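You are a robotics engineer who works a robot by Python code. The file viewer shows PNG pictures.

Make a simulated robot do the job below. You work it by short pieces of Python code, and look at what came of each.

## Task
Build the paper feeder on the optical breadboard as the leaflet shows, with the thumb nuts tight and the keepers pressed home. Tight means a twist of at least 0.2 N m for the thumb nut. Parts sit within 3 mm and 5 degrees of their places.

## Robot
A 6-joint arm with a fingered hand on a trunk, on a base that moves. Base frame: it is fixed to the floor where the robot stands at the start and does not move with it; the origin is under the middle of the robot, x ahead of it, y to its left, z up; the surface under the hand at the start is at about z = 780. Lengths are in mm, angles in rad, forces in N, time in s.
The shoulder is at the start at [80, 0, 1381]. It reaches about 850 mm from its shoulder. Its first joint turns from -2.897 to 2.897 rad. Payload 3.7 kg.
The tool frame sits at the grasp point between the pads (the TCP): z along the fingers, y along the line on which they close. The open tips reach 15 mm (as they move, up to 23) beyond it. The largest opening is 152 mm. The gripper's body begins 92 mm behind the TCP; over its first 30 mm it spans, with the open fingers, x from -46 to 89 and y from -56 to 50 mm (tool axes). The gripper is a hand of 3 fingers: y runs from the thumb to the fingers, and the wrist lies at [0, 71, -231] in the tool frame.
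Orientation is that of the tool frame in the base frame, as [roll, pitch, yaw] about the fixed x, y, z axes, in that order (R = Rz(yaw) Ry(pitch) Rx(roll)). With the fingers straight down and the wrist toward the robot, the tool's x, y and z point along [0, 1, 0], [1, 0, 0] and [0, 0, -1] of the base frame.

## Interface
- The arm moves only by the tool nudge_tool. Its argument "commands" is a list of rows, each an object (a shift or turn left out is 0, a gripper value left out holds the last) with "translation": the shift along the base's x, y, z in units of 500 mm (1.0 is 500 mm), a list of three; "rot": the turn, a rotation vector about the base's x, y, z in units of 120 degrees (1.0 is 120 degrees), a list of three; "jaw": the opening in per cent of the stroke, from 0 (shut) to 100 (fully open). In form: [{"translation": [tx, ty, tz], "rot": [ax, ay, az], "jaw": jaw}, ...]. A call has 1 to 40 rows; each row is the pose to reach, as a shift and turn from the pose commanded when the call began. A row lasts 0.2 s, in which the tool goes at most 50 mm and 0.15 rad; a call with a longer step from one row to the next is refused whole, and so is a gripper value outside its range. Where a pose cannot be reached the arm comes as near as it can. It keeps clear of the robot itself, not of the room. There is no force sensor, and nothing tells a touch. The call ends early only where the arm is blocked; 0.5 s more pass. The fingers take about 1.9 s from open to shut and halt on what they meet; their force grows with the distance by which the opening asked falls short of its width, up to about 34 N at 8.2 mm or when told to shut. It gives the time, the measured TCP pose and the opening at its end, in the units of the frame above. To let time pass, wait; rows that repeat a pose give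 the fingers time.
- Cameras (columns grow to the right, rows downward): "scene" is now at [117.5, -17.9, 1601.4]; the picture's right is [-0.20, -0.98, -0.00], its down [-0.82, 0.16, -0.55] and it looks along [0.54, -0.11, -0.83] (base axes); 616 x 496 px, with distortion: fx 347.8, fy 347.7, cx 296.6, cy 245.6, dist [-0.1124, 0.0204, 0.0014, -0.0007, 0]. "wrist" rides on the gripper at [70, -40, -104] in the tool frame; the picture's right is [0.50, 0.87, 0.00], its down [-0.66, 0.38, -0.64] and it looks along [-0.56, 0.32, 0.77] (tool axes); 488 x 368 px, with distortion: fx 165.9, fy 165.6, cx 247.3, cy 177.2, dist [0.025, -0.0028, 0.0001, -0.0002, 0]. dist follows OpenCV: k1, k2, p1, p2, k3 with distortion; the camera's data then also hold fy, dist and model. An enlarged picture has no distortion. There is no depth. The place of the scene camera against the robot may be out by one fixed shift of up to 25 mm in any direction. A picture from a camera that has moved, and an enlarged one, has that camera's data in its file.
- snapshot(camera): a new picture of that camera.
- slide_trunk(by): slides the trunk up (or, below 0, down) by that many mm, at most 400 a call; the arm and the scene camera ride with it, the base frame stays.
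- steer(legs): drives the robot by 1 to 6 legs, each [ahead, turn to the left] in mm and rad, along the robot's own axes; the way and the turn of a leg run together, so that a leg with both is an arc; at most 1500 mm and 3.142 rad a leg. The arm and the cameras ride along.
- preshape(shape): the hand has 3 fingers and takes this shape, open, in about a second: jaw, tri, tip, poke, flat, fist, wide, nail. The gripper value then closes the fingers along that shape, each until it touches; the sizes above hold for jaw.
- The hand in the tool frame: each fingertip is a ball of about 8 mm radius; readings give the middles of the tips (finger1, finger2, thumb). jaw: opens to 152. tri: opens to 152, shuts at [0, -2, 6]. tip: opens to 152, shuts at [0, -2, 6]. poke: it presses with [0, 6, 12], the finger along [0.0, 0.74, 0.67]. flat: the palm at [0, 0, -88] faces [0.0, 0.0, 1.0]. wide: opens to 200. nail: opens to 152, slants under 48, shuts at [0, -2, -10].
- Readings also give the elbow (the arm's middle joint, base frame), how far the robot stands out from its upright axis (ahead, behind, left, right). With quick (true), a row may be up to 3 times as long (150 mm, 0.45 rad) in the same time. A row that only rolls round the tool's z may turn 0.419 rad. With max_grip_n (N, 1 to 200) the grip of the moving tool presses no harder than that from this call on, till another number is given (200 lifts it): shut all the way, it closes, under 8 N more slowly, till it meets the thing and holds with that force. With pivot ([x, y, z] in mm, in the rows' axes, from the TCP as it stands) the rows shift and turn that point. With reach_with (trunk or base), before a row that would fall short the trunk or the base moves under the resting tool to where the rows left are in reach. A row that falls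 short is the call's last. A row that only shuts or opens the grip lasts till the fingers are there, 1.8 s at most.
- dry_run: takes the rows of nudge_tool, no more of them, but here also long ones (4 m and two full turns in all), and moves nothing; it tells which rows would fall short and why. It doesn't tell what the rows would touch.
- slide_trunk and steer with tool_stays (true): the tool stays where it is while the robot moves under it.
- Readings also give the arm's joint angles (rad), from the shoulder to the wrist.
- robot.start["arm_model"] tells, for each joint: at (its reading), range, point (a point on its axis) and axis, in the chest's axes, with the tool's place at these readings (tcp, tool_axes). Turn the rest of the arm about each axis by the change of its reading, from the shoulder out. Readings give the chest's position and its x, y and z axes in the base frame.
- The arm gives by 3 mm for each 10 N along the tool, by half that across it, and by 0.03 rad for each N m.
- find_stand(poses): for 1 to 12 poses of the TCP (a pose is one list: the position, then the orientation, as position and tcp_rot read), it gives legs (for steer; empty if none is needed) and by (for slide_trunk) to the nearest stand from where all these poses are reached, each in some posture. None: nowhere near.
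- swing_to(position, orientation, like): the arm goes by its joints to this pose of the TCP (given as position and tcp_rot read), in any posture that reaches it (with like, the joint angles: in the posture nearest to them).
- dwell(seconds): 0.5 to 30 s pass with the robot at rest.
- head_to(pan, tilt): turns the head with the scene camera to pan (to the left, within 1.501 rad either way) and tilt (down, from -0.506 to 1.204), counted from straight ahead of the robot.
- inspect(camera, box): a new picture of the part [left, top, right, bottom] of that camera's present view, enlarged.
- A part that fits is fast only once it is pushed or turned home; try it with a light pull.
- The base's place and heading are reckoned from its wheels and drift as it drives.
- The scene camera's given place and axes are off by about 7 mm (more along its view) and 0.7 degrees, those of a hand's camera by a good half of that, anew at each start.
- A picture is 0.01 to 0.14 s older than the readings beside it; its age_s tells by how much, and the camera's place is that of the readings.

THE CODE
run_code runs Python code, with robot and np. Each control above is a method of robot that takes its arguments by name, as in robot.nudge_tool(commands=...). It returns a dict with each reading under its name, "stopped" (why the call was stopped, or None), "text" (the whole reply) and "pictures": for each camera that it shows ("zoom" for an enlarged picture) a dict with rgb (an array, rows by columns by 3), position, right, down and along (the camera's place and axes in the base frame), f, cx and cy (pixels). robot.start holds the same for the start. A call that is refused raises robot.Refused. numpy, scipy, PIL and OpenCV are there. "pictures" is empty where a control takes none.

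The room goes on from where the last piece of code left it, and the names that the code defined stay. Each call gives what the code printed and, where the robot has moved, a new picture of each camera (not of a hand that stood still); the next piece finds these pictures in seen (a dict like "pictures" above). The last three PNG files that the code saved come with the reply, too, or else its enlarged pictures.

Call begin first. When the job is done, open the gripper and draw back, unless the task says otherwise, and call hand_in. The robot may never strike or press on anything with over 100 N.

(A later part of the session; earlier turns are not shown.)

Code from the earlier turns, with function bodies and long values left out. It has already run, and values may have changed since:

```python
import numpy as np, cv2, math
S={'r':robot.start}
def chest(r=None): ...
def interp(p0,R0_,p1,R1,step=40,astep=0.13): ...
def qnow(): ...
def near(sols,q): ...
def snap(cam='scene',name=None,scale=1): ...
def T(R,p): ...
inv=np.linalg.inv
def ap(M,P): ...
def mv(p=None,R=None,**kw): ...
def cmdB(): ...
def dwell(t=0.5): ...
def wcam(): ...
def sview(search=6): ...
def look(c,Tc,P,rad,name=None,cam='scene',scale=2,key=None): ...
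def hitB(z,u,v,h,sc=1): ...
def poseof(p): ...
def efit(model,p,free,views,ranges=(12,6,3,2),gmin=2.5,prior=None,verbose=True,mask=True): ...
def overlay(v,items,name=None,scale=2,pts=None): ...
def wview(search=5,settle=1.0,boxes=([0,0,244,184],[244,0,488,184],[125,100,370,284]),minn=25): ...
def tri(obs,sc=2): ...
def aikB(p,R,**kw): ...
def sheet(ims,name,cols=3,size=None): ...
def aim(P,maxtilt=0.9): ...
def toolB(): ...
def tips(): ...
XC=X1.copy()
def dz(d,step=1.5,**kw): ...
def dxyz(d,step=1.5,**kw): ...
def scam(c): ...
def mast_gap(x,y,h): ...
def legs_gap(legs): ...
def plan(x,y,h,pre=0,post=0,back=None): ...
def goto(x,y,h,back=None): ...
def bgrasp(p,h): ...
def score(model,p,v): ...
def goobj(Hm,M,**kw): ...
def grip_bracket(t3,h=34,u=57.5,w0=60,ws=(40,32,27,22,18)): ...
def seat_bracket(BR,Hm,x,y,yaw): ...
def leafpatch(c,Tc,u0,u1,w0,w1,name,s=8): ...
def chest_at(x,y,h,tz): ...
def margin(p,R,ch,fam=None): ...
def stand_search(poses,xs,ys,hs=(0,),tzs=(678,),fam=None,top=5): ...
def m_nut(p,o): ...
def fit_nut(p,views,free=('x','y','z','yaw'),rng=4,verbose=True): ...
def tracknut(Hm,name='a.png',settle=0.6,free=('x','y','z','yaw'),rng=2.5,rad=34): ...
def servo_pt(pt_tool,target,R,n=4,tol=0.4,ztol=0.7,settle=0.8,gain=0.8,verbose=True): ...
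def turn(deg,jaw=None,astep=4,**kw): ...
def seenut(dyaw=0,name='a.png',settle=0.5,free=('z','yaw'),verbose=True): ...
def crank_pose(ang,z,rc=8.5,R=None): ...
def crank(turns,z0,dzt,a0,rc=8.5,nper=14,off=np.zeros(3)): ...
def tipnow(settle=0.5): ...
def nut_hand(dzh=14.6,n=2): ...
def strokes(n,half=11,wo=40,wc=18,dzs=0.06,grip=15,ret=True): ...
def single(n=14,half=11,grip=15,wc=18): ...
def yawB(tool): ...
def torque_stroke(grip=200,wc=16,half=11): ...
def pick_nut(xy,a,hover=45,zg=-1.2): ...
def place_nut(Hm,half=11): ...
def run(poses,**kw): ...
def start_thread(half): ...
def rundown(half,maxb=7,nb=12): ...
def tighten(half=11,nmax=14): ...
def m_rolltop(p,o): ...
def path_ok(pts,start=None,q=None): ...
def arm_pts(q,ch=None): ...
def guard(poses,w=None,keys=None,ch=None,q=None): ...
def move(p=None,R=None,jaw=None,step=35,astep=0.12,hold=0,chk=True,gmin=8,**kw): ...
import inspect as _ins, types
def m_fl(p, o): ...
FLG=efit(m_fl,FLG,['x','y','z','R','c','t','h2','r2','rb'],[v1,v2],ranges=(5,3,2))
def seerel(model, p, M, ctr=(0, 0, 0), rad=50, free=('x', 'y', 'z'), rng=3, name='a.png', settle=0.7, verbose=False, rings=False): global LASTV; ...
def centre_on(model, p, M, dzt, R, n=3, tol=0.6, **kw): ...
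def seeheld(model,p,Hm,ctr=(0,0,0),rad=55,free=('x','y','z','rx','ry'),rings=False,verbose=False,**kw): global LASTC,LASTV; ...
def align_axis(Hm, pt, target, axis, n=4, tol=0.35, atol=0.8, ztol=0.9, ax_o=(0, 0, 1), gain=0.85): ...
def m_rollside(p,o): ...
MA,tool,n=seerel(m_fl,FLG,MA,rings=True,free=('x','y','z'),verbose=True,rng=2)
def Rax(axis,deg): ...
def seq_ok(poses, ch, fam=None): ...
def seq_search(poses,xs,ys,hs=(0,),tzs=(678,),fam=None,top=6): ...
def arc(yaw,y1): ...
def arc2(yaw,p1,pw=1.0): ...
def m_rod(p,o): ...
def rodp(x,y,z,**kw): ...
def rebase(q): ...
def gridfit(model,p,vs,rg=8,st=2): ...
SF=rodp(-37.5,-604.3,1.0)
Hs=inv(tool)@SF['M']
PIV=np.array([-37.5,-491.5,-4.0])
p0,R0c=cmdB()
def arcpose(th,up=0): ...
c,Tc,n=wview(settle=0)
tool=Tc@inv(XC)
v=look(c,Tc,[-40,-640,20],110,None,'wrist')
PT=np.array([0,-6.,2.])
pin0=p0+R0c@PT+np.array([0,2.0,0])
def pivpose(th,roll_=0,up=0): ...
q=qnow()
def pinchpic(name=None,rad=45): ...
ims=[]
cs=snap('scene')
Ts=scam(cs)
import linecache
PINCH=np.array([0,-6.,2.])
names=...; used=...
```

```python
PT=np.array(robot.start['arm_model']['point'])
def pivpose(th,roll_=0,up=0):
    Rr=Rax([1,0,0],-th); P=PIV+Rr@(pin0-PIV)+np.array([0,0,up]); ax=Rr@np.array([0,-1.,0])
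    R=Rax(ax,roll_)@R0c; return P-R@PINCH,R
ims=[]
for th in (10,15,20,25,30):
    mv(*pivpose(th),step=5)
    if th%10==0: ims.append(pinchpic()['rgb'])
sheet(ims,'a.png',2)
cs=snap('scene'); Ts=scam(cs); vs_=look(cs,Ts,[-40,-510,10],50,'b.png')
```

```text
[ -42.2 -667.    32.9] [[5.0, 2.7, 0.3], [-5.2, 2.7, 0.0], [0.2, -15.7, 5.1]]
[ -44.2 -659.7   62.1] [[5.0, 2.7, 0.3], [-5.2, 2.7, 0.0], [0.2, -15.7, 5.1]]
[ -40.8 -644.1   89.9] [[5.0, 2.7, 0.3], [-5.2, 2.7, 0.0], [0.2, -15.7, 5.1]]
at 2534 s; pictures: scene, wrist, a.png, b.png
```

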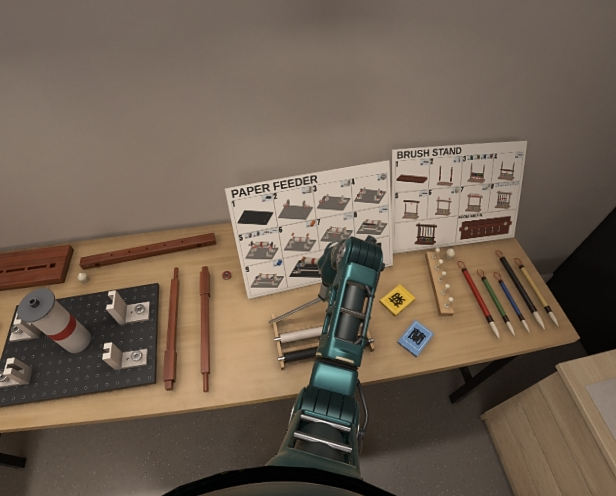

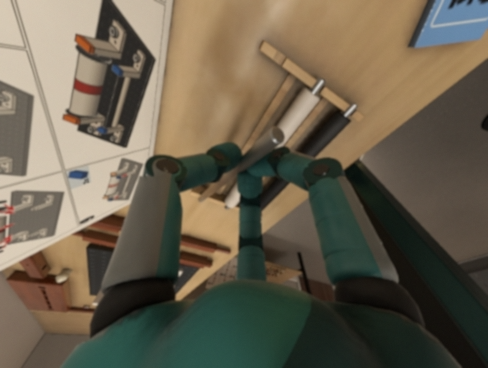

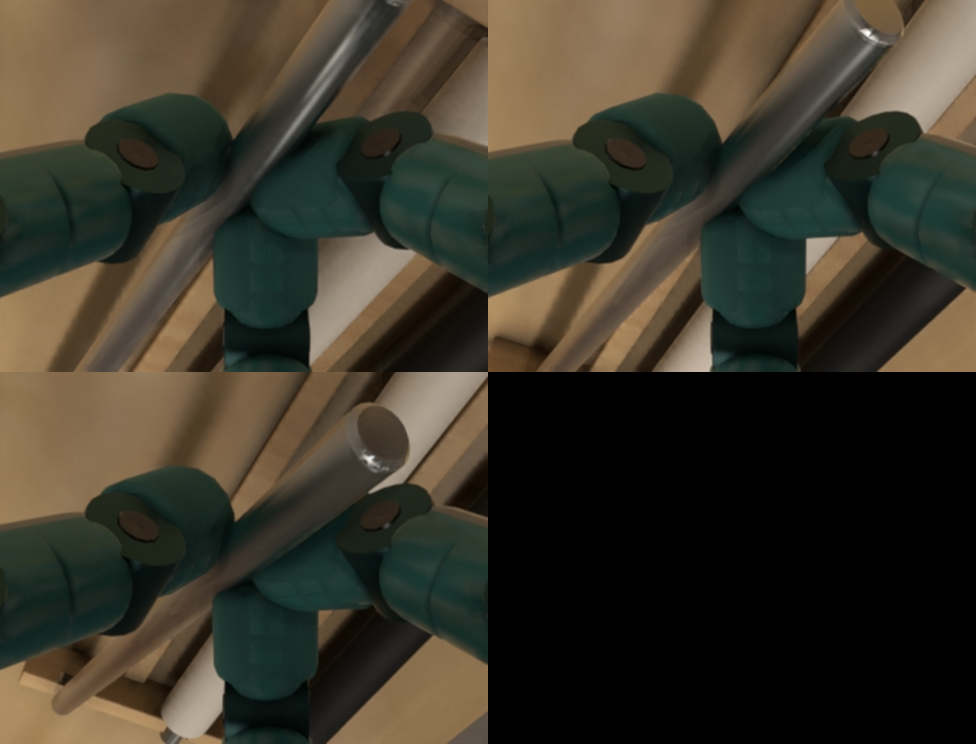

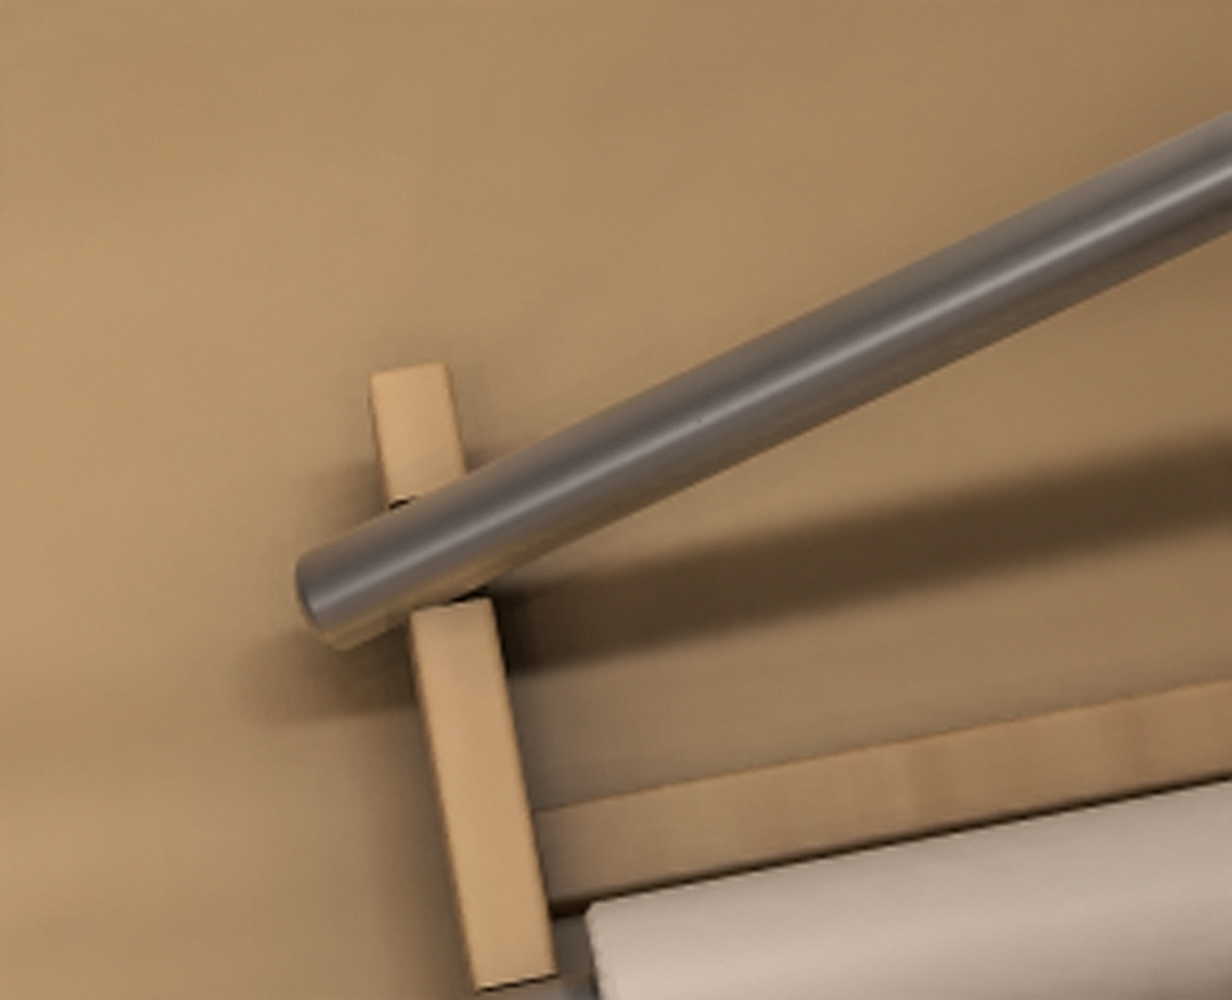

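```python
ims=[]
for th in (35,40,45,50,55,60,65):
    mv(*pivpose(th),step=5)
    if th in (45,55,65): ims.append(pinchpic(rad=55)['rgb'])
sheet(ims,'a.png',2)
cs=snap('scene'); Ts=scam(cs); vs_=look(cs,Ts,[-40,-500,10],50,'b.png')
```

```text
[ -42.3 -615.2  126.6] [[5.0, 2.7, 0.3], [-5.2, 2.7, 0.0], [0.2, -15.7, 5.1]]
[ -41.7 -590.6  146. ] [[5.0, 2.7, 0.3], [-5.2, 2.7, 0.0], [0.2, -15.7, 5.1]]
[ -43.2 -563.2  160.4] [[5.0, 2.7, 0.3], [-5.2, 2.7, 0.0], [0.2, -15.7, 5.1]]
at 2544 s; pictures: scene, wrist, a.png, b.png
```

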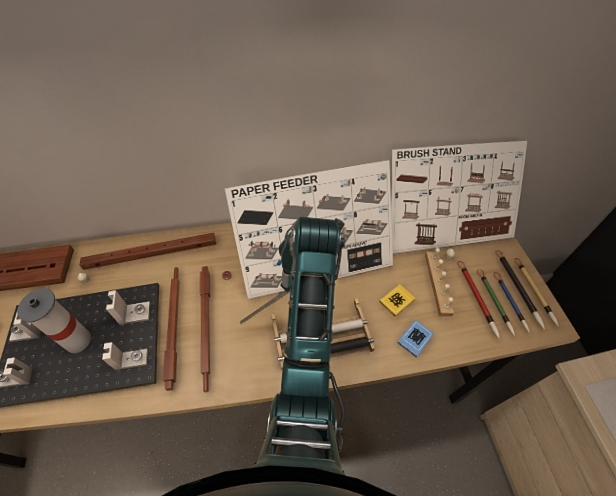

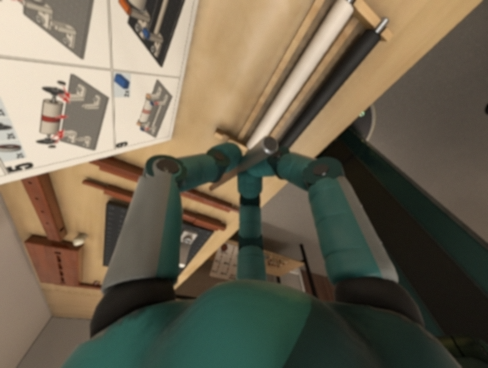

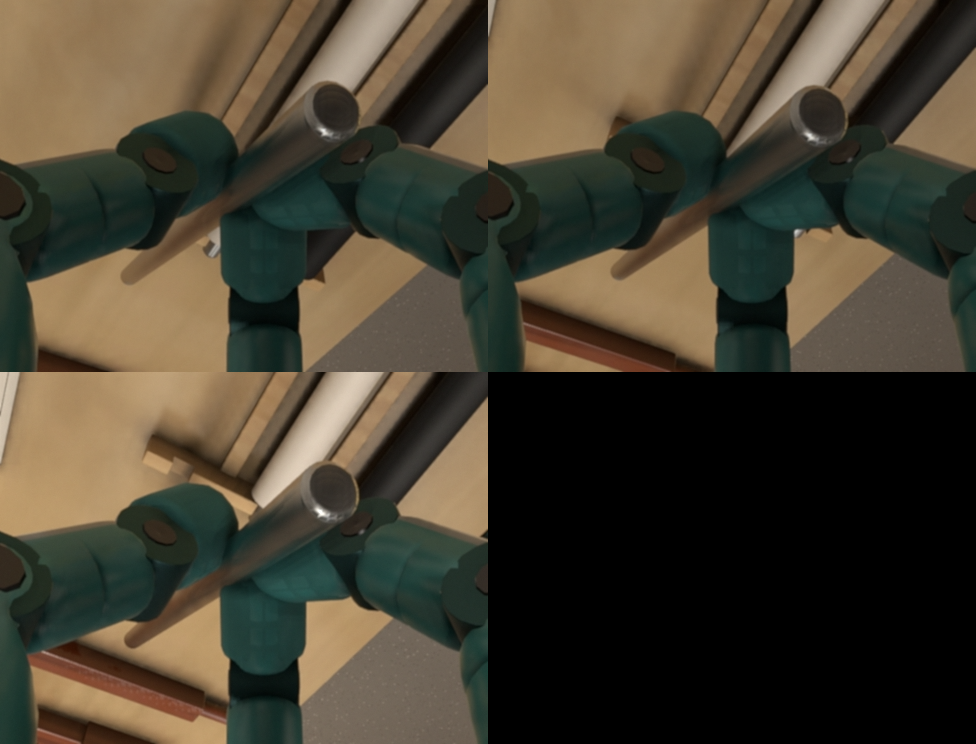

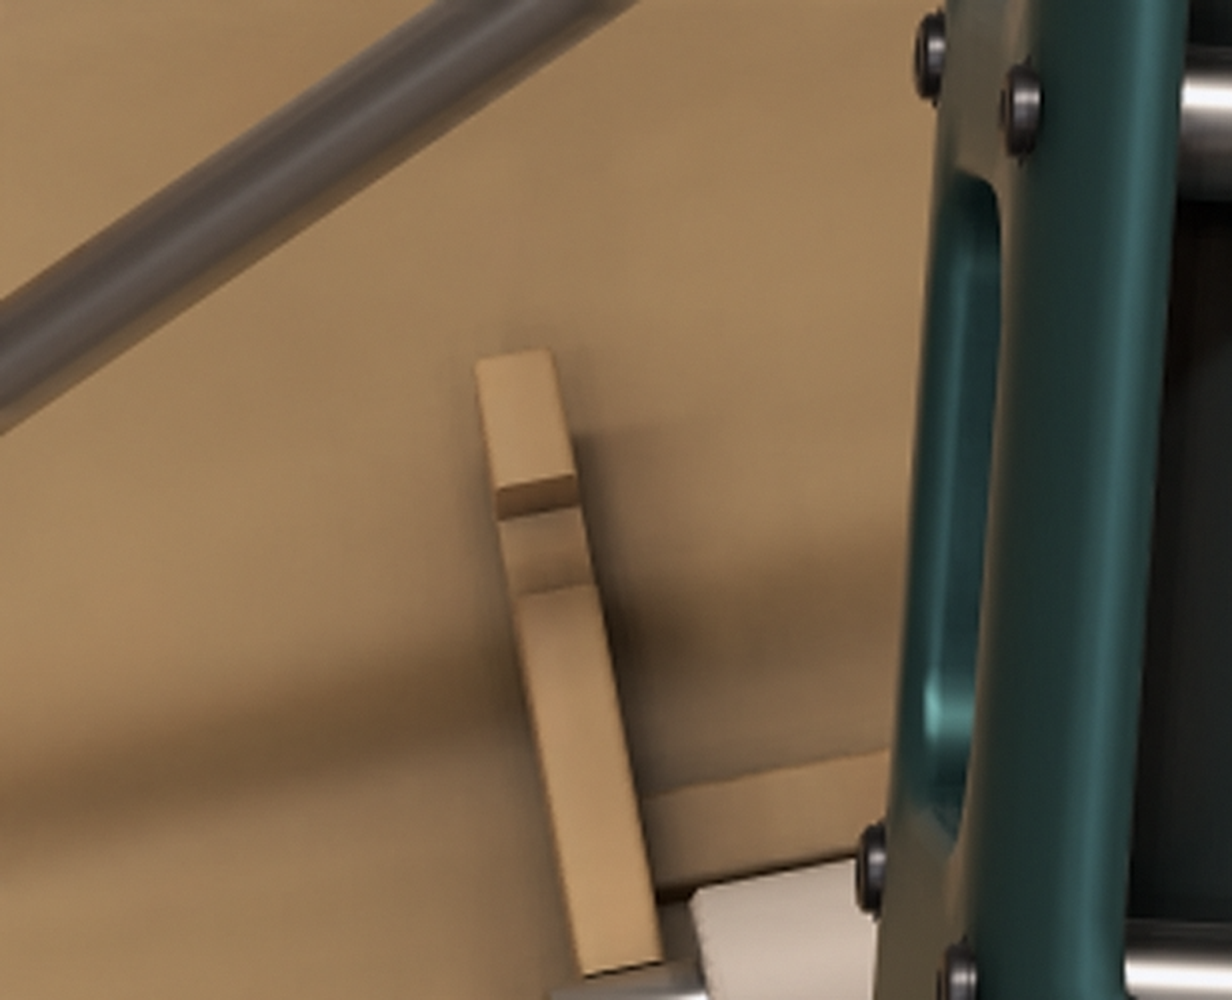

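```python
def rodM(top,tip,L=235):
    d=np.array(tip,float)-top; d/=np.linalg.norm(d); x=np.cross([0.3,1,0.1],d); x/=np.linalg.norm(x)
    return T(np.c_[x,np.cross(d,x),d],np.array(tip)-d*L/2)
cs,Ts,n=sview(); print(n); cw,Tw,n=wview(settle=0); tool=Tw@inv(XC)
dt=np.array([-np.cos(np.radians(37)),0,np.sin(np.radians(37))])
tipP=ap(tool,PINCH+dt*188); topP=ap(tool,PINCH-dt*47)
a1=look(cs,Ts,tipP,45,None); a2=look(cw,Tw,tipP,45,None,'wrist'); a3=look(cw,Tw,topP,22,None,'wrist')
SH_=dict(SF,L=235,M=rodM(topP,tipP))
for v_,nm in zip((a1,a2,a3),'abc'): overlay(v_,[(m_rod,SH_)],nm+'.png')
```

```text
100
at 2544 s; pictures: a.png, b.png, c.png
```

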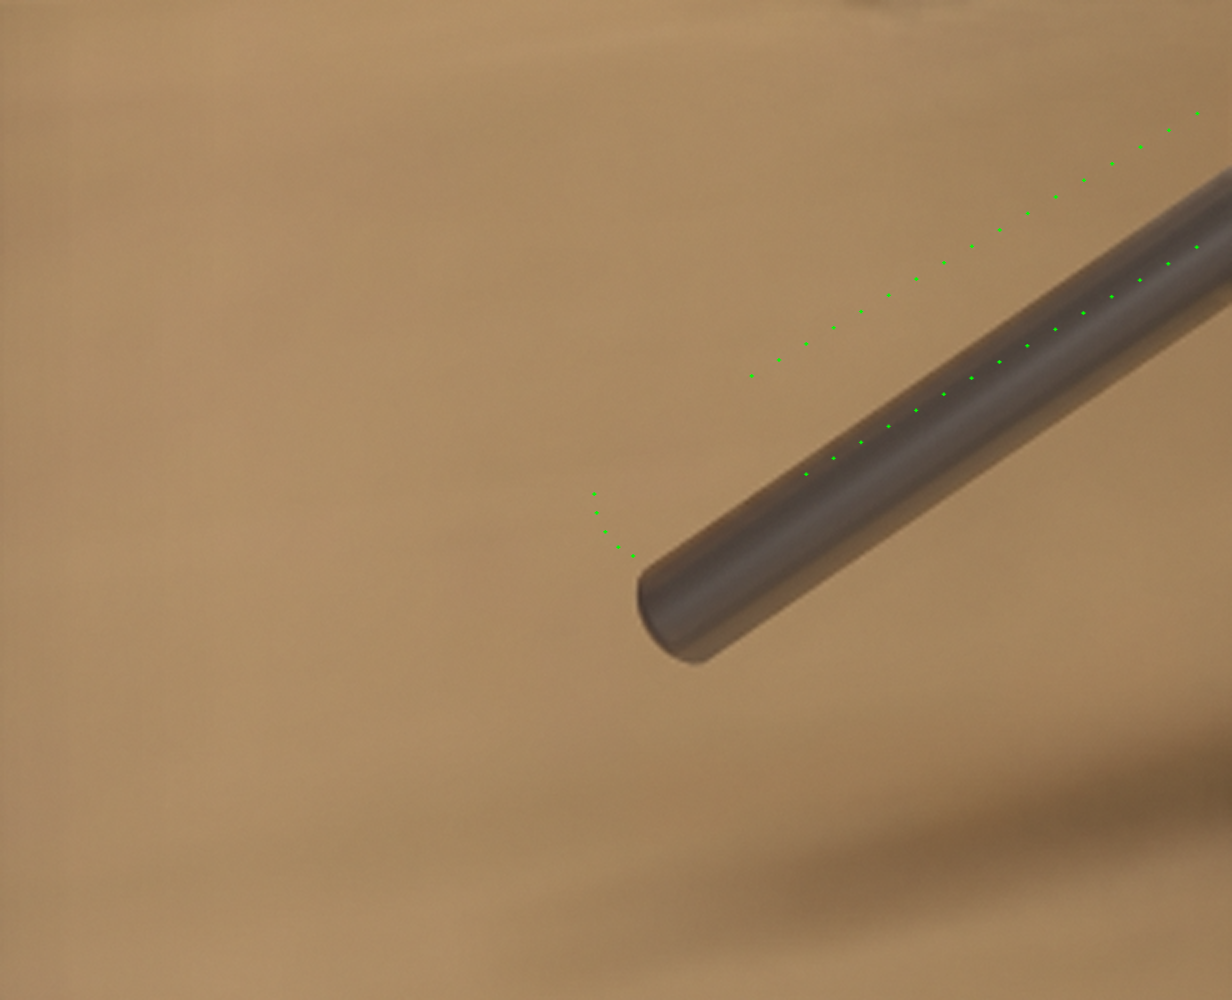

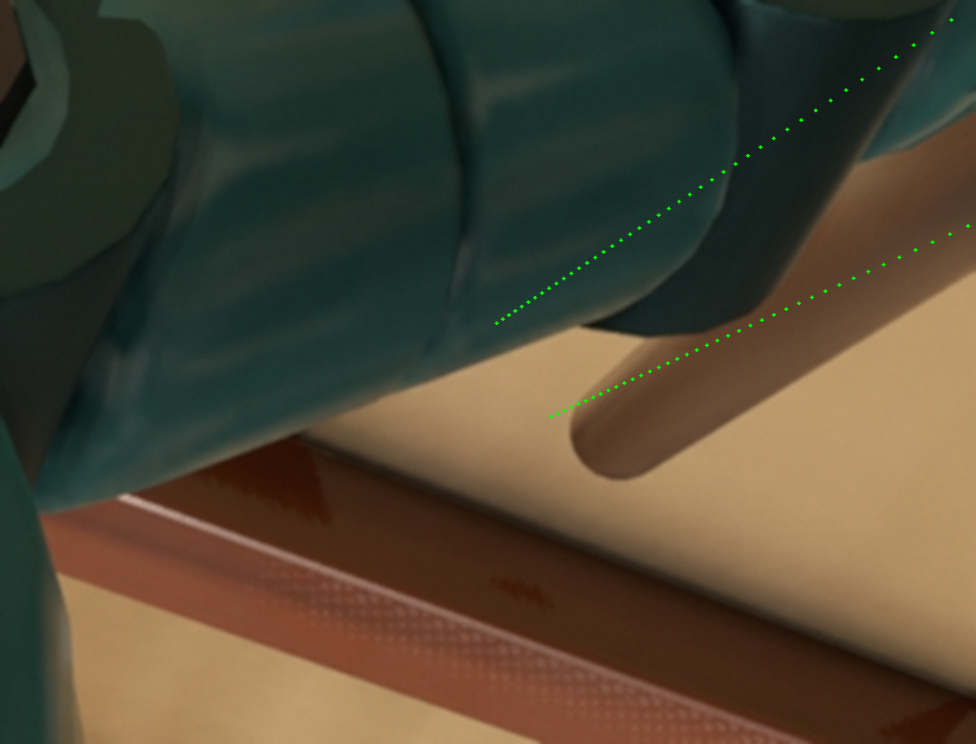

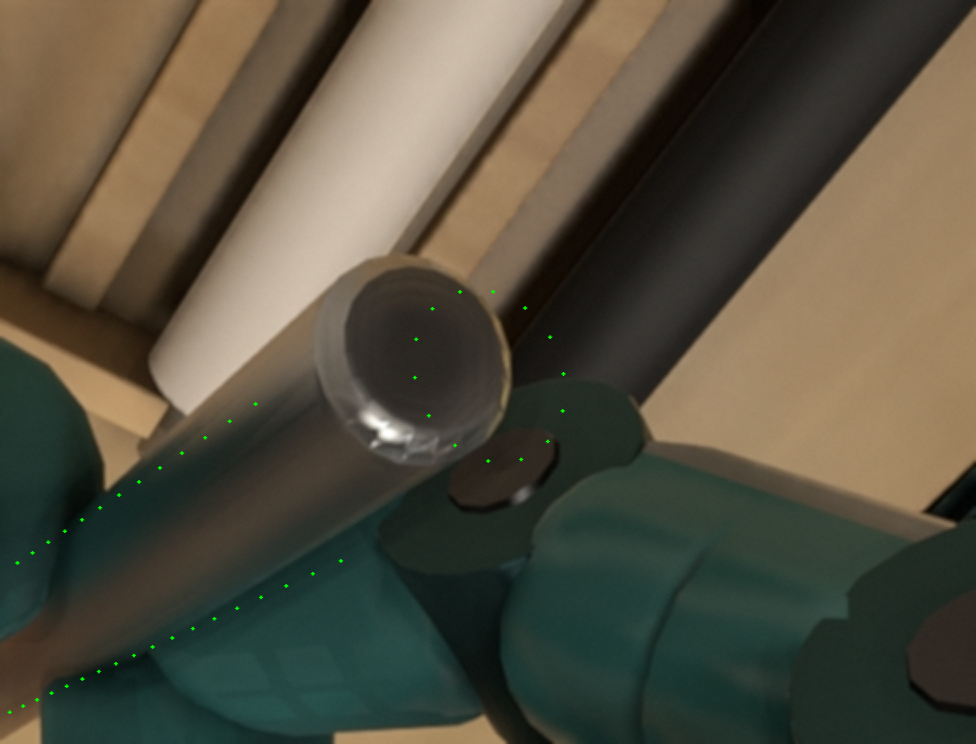

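```python
tipP,res=tri([(a1,(680,612)),(a2,(620,432))]); print(tipP,res)
o=a3['T'][:3,3]; d=hitB(a3,422,347,o[2]-100,2)-o; d/=np.linalg.norm(d)
ts=np.arange(40,130,0.1); k=np.argmin(np.abs(np.linalg.norm(o+ts[:,None]*d-tipP,axis=1)-235)); topP=o+ts[k]*d
SH_=dict(SF,L=235,c=1,M=rodM(topP,tipP))
SH_=rebase(efit(m_rod,SH_,['x','y','z','rx','ry','L'],[a1,a2,a3],ranges=(5,3,2),mask=False))
Hs=inv(tool)@SH_['M']; print(Hs, ap(Hs,[0,0,SH_['L']/2]), ap(Hs,[0,0,-SH_['L']/2]))
for v_,nm in zip((a1,a2,a3),'abc'): overlay(v_,[(m_rod,SH_)],nm+'.png')
def plumb(az):
    # tool orientation with the shaft straight down and the hand pointing toward azimuth az
    d=Hs[:3,2]; z=np.array([0,0,1.]); h=z-d*(z@d); h/=np.linalg.norm(h)
    A=np.c_[d,h,np.cross(d,h)]; hb=np.array([np.cos(np.radians(az)),np.sin(np.radians(az)),0]); dn=np.array([0,0,-1.])
    return np.c_[dn,hb,np.cross(dn,hb)]@A.T
tipT=ap(Hs,[0,0,SH_['L']/2])
def tippose(P,az): R=plumb(az); return np.array(P,float)-R@tipT,R
pc,Rc_=cmdB()
for az1 in (-45,-20,0,20):
  for az2 in (0,20,40,60):
    b=seq_ok([(pc,Rc_),tippose([-60,-450,60],az1),tippose([-30,-250,230],(az1+az2)/2),tippose([0,0,230],az2),tippose([0,0,15],az2)],chest(),-1)
    print(az1,az2,np.round(b[0],2),end=' | ')
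```

```text
[ -50.291 -416.948   48.984] [array([-1.3, -1.3]), array([ 1.6, -0.7])]
fit n [35, 48, 35] med 0.13 x=0.02(0.01) y=-1.08(0.07) z=1.75(0.13) rx=-0.46(0.05) ry=-0.16(0.01) L=232.52(0.29)
[[ -0.226  -0.565  -0.793 -54.249]
 [  0.888  -0.455   0.071  -2.077]
 [ -0.401  -0.688   0.604  41.766]
 [  0.      0.      0.      1.   ]] [-146.492    6.219  112.041] [ 37.995 -10.374 -28.508]
-45 0 0.16 | -45 20 0.16 | -45 40 0.14 | -45 60 0.12 | -20 0 0.12 | -20 20 0.11 | -20 40 0.11 | -20 60 0.13 | 0 0 0.12 | 0 20 0.14 | 0 40 0.18 | 0 60 0.17 | 20 0 0.18 | 20 20 0.18 | 20 40 0.17 | 20 60 0.11 |
at 2544 s; pictures: a.png, b.png, c.png
```

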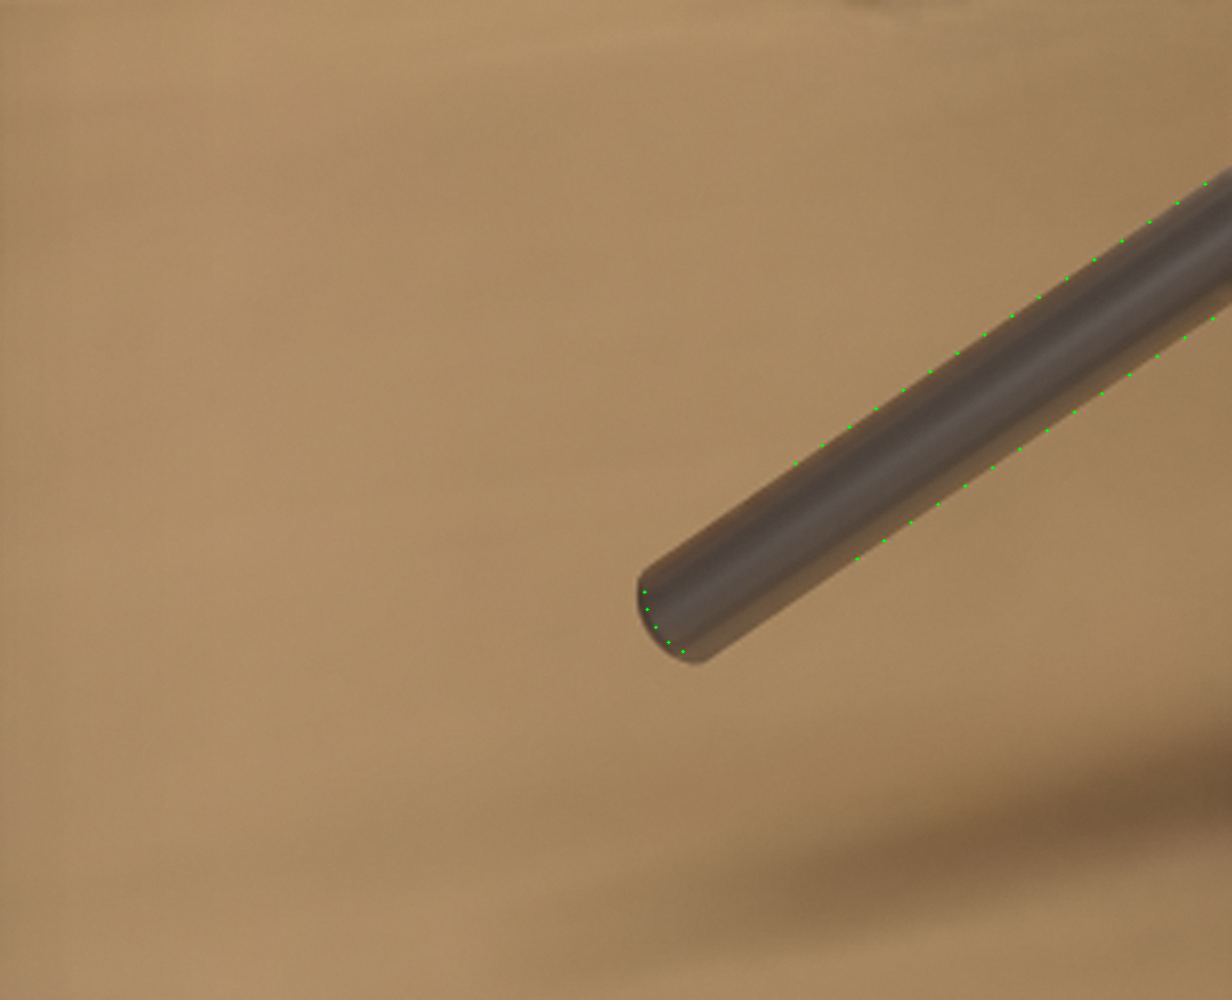

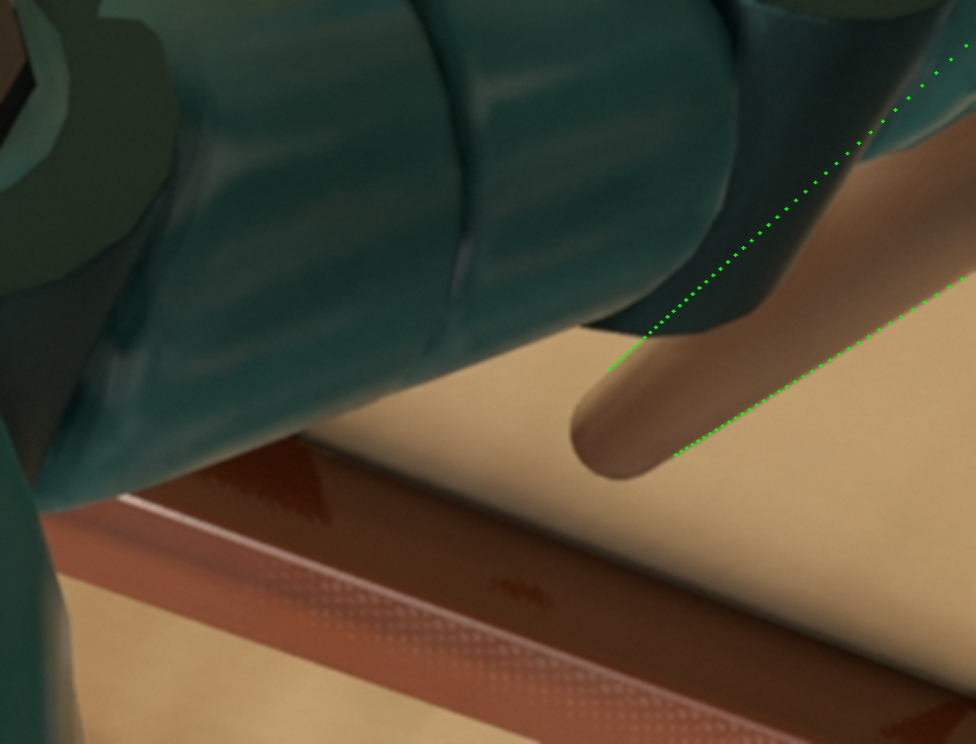

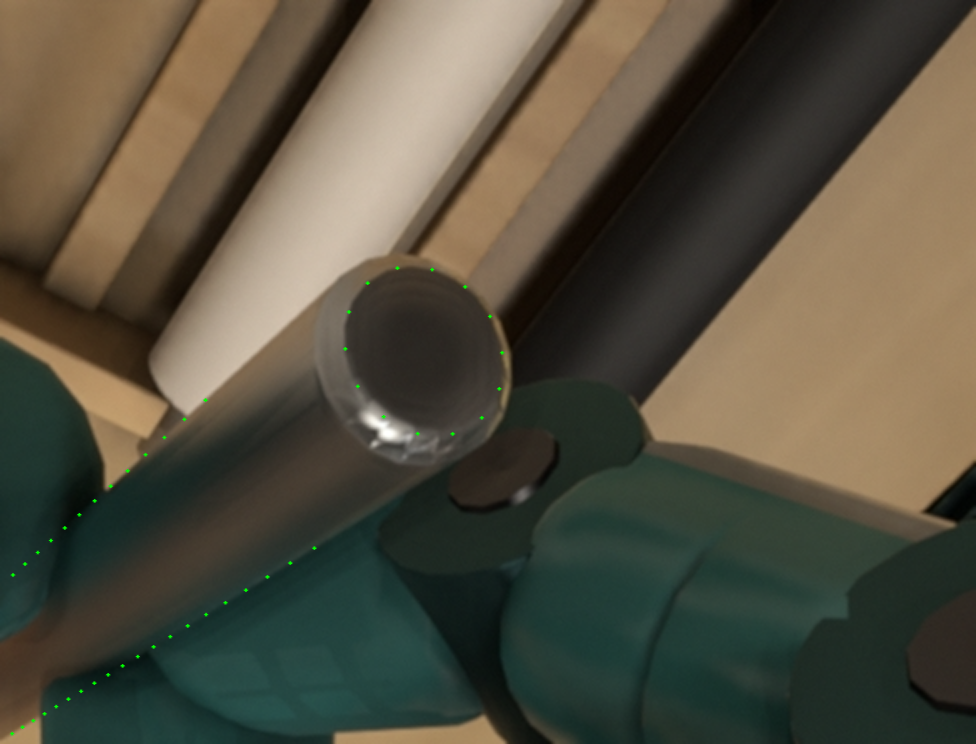

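```python
SL=233.5; tipT=ap(Hs,[0,0,-SH_['L']/2+SL])
p1,R1=tippose([-70,-450,60],10)
print([np.round(a+b@tipT) for a,b in interp(pc,Rc_,p1,R1,40,0.3)])
mv(p1,R1,step=15,astep=0.06)
mv(*tippose([-40,-250,232],22),step=20,astep=0.06)
mv(*tippose([0,0,232],30),step=20,astep=0.06)
aim([0,0,150])
def seerod(L=SL,show=True,rng=3):
    global Hs,tipT
    cw,Tw,n=wview(); tool=Tw@inv(XC); cs,Ts,ns=sview()
    M=tool@Hs; q=dict(SF,L=L,c=1,M=M); tp=ap(M,[0,0,L/2])
    a1=look(cs,Ts,tp+np.array([0,0,15]),60,None); a2=look(cw,Tw,tp,40,None,'wrist'); a3=look(cw,Tw,ap(M,[0,0,-L/2]),22,None,'wrist')
    q=rebase(efit(m_rod,q,['x','y','z','rx','ry'],[a1,a2,a3],ranges=(10,5,3,2),mask=False))
    Hs=inv(tool)@q['M']; tipT=ap(Hs,[0,0,L/2]); print('rings',n,ns,'tip',np.round(ap(q['M'],[0,0,L/2]),2),'dir',np.round(q['M'][:3,2],4),'tipT',np.round(tipT,2))
    if show:
        for v_,nm in zip((a1,a2,a3),'abc'): overlay(v_,[(m_rod,q),(m_fl,dict(FLG,M=MA,x=0,y=0,z=0))],nm+'.png')
    return q,(a1,a2,a3)
Hs=Hs@T(np.eye(3),[0,0,(SL-SH_['L'])/2])
q,vv=seerod()
```

```text
[array([ -69., -414.,   48.]), array([ -85., -418.,   45.]), array([ -94., -424.,   43.]), array([ -97., -432.,   43.]), array([ -93., -440.,   45.]), array([ -84., -447.,   51.]), array([ -70., -450.,   60.])]
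fit n [38, 20, 40] med 0.24 x=0.71(0.06) y=-0.31(0.10) z=1.45(0.31) rx=-0.04(0.08) ry=0.39(0.04)
rings 53 61 tip [ -1.45  -1.15 229.56] dir [-0.002 -0.002 -1.   ] tipT [-148.63    7.83  113.06]
at 2560 s; pictures: scene, wrist, a.png, b.png, c.png
```

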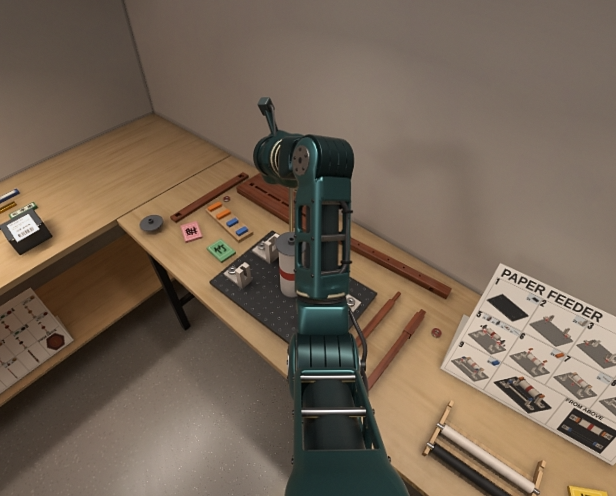

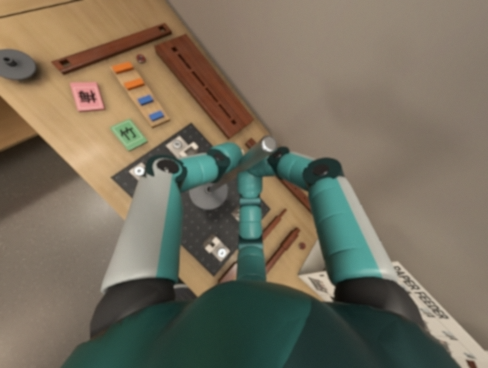

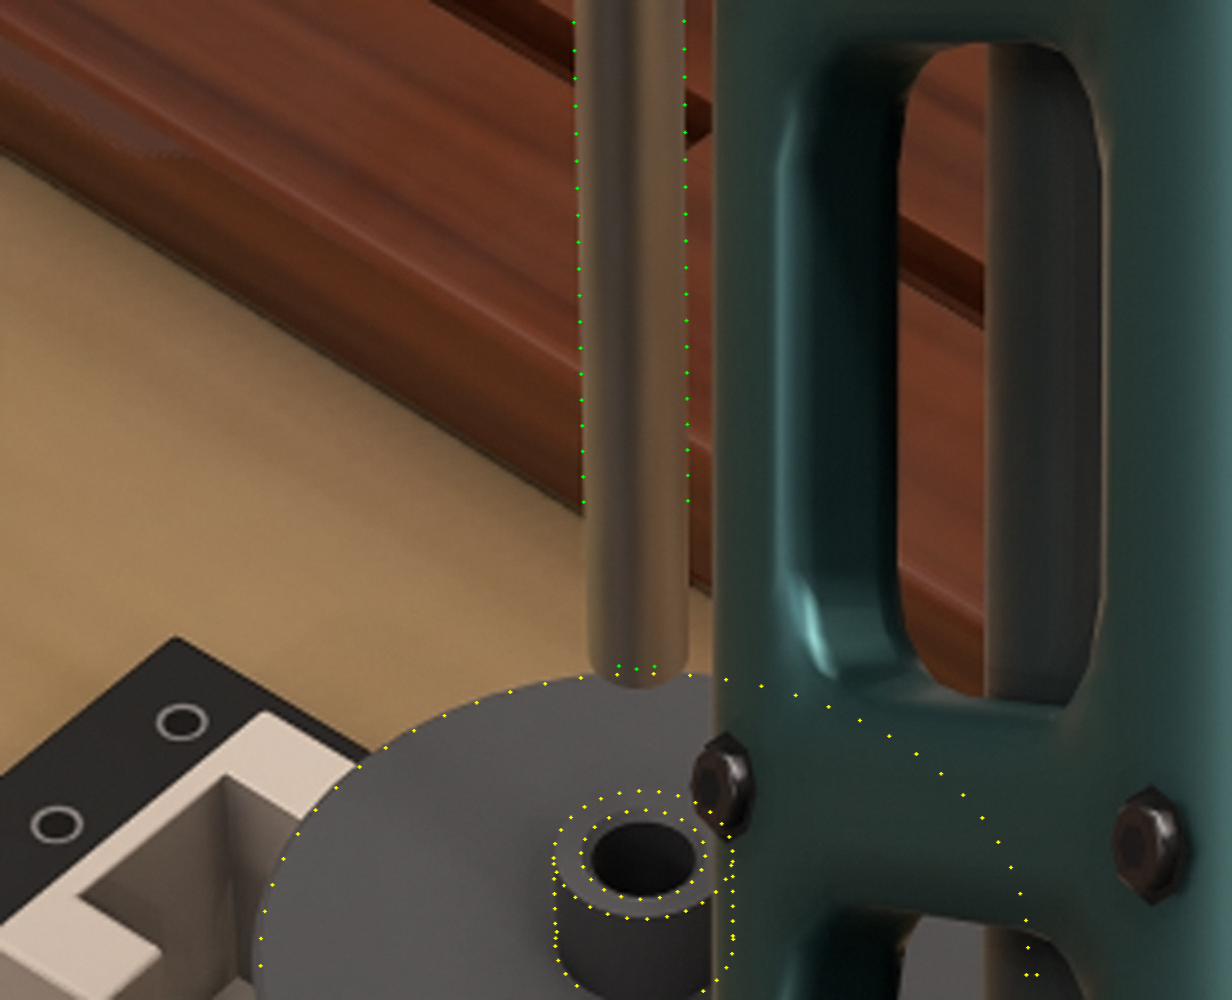

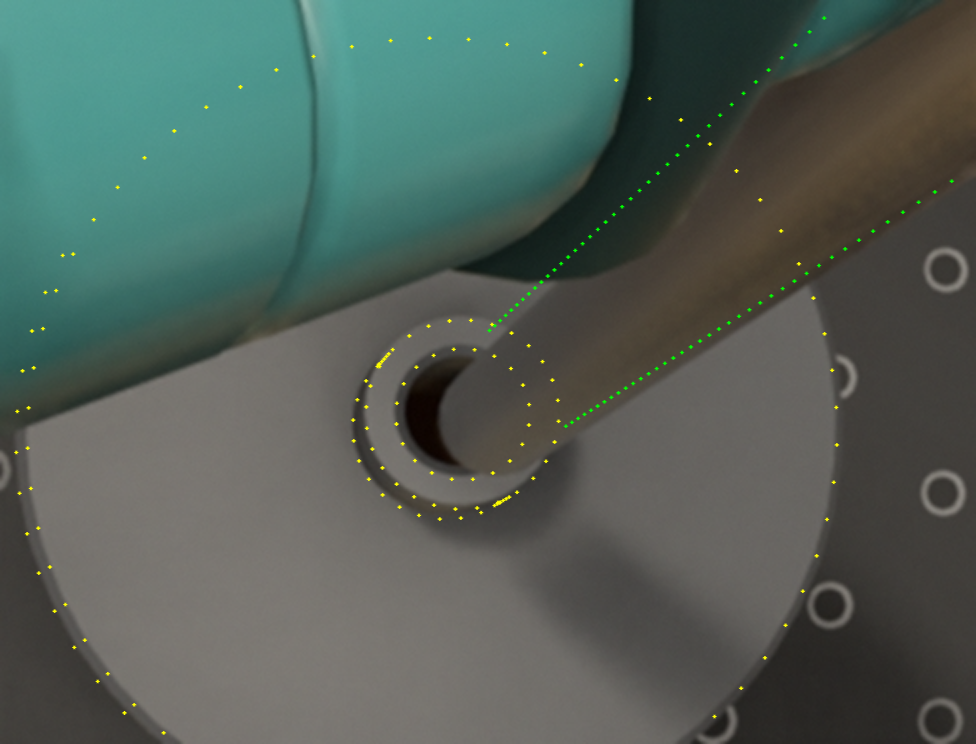

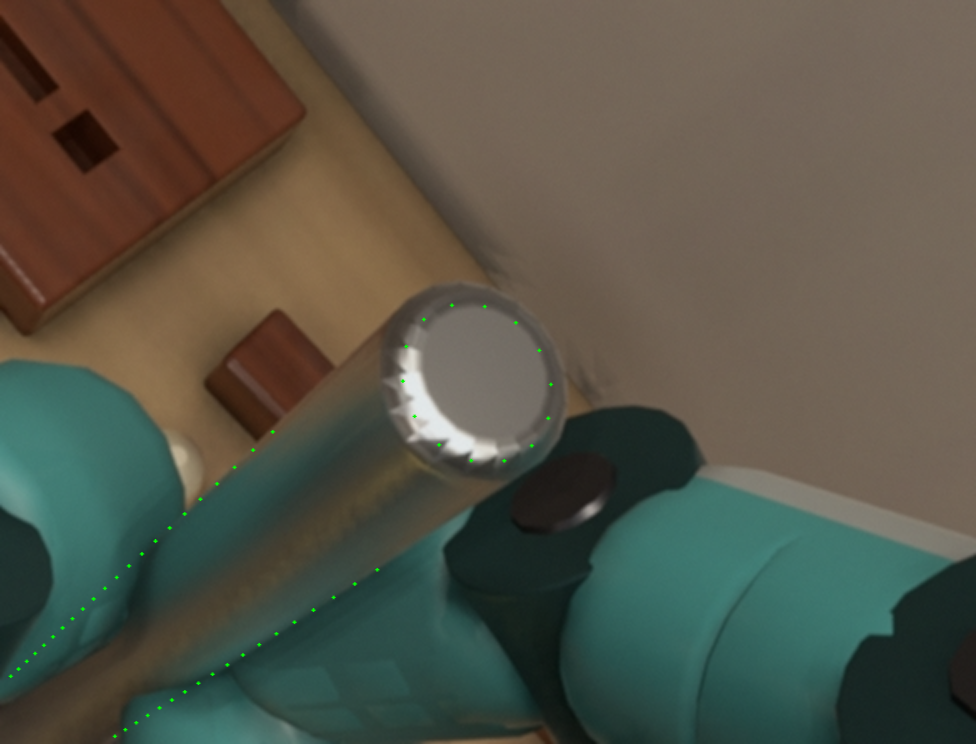

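```python
Hs=Hs@T(np.eye(3),[0,0,1.25]); SL=236; tipT=ap(Hs,[0,0,SL/2])
dxyz([1.2,0.9,-23],step=8)
q,vv=seerod(L=SL)
fq=efit(m_fl,dict(FLG,M=MA,x=0,y=0,z=0),['x','y'],[vv[0],vv[1]],ranges=(5,3,2)); print(poseof(fq)[:3,3])
```

```text
fit n [41, 56, 36] med 0.14 x=0.34(0.01) y=0.90(0.05) z=-1.38(0.12) rx=0.08(0.03) ry=0.32(0.01)
rings 53 64 tip [  0.8   -2.34 205.57] dir [ 0.    -0.006 -1.   ] tipT [-150.16    8.47  112.82]
fit n [95, 86] med 0.4 x=0.10(0.02) y=0.25(0.03)
[  0.14   -0.165 184.887]
at 2562 s; pictures: scene, wrist, a.png, b.png, c.png
```

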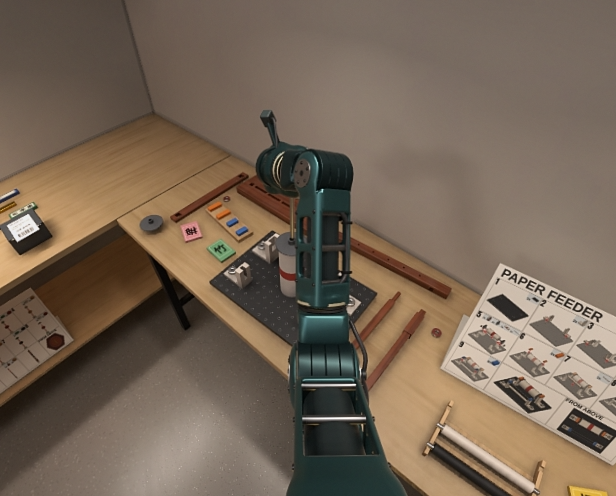

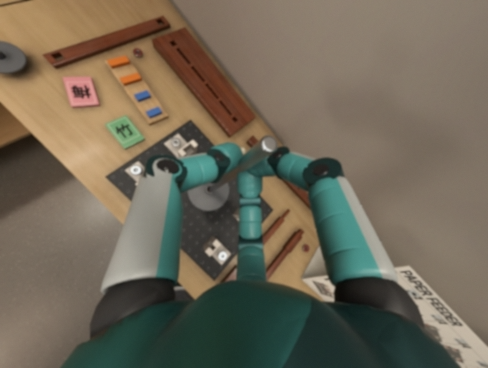

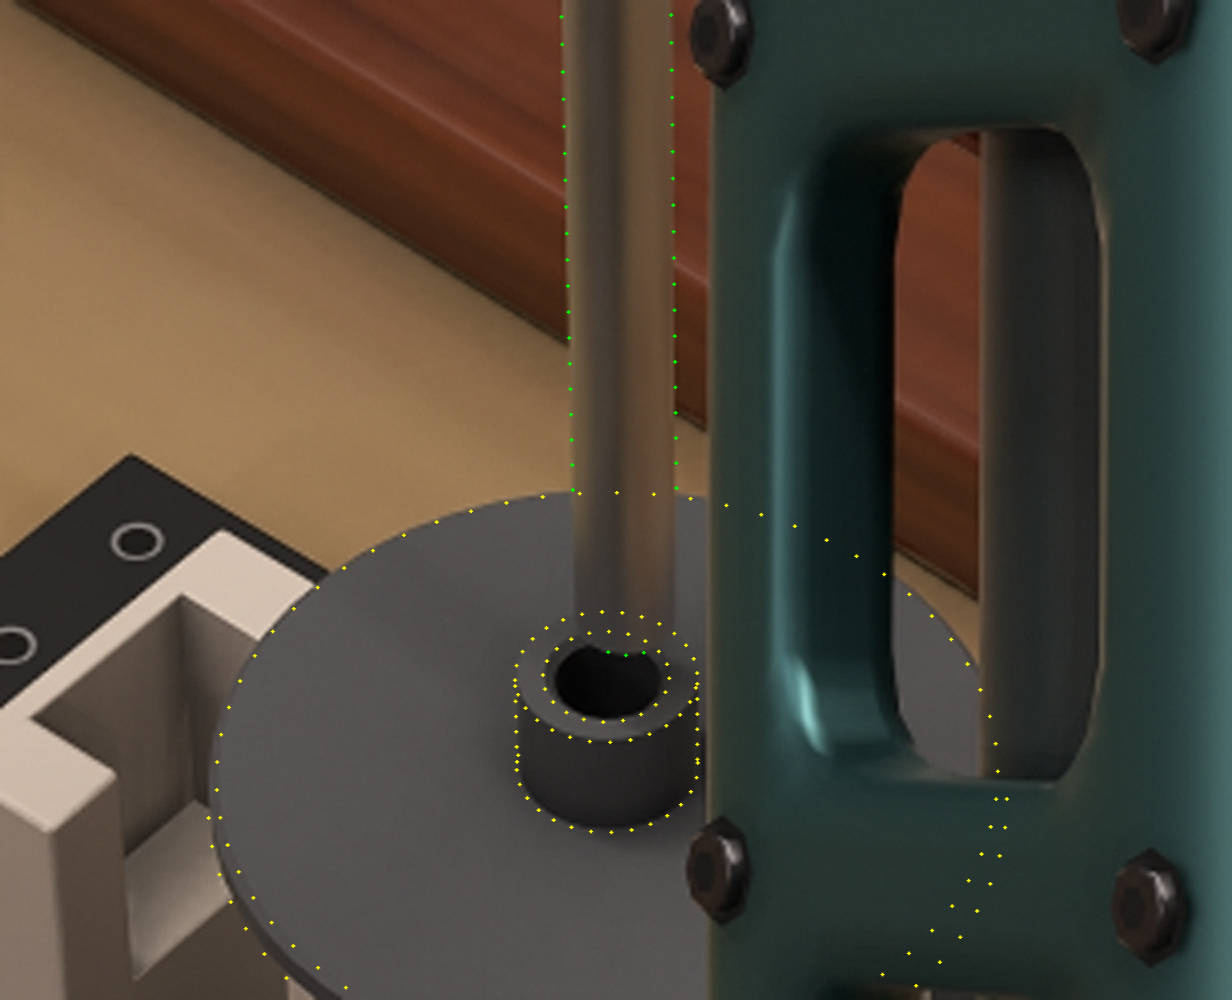

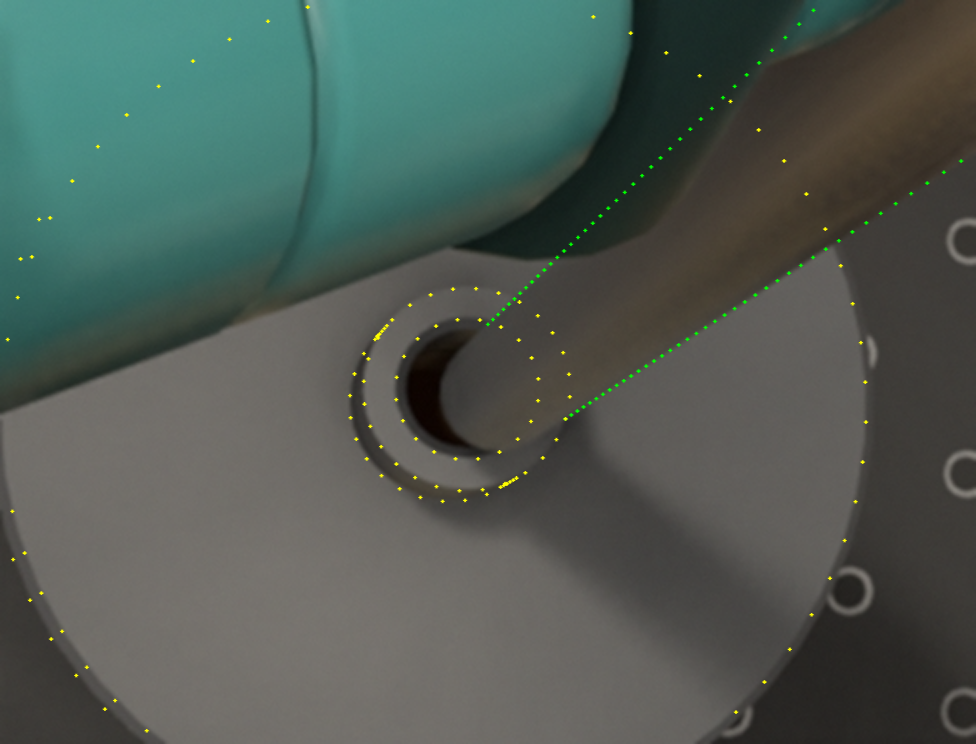

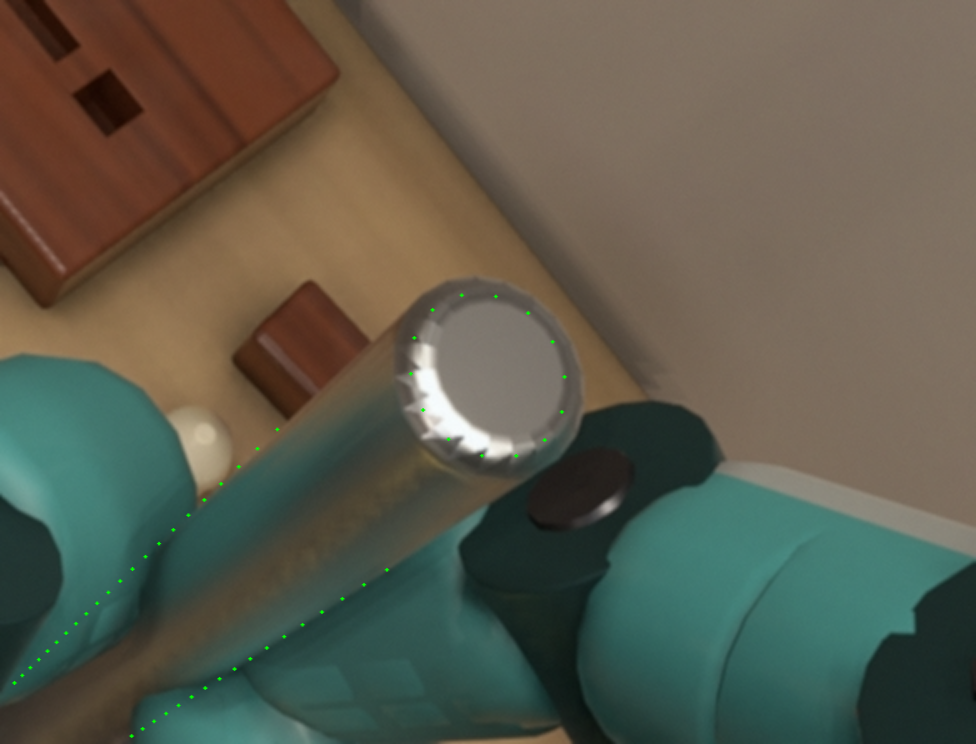

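```python
BORE=np.array([0.1,-0.2])
for i in range(5):
    tp=ap(q['M'],[0,0,SL/2]); e=np.r_[BORE-tp[:2],200-tp[2]]
    if np.linalg.norm(e[:2])<0.6 and abs(e[2])<1.2: break
    dxyz(e*np.array([.9,.9,1]),step=2); q,vv=seerod(L=SL,show=False)
dz(-4,step=1); q,vv=seerod(L=SL)
```

```text
fit n [40, 57, 37] med 0.18 x=-0.05(0.01) y=0.14(0.05) z=0.19(0.12) rx=-0.12(0.03) ry=-0.04(0.01)
rings 54 63 tip [ -0.38   0.12 201.49] dir [-0.003 -0.006 -1.   ] tipT [-150.49    8.2   112.73]
fit n [40, 56, 38] med 0.15 x=0.07(0.01) y=-0.05(0.05) z=-0.15(0.12) rx=0.08(0.03) ry=0.03(0.01)
rings 53 64 tip [ -0.04   0.3  200.91] dir [-0.001 -0.007 -1.   ] tipT [-150.29    8.41  112.73]
fit n [40, 56, 39] med 0.22 x=0.01(0.01) y=-0.14(0.05) z=0.29(0.11) rx=0.05(0.03) ry=0.03(0.01)
rings 53 63 tip [ -0.02   0.23 195.25] dir [-0.    -0.007 -1.   ] tipT [-150.4     8.6   113.04]
at 2568 s; pictures: scene, wrist, a.png, b.png, c.png
```

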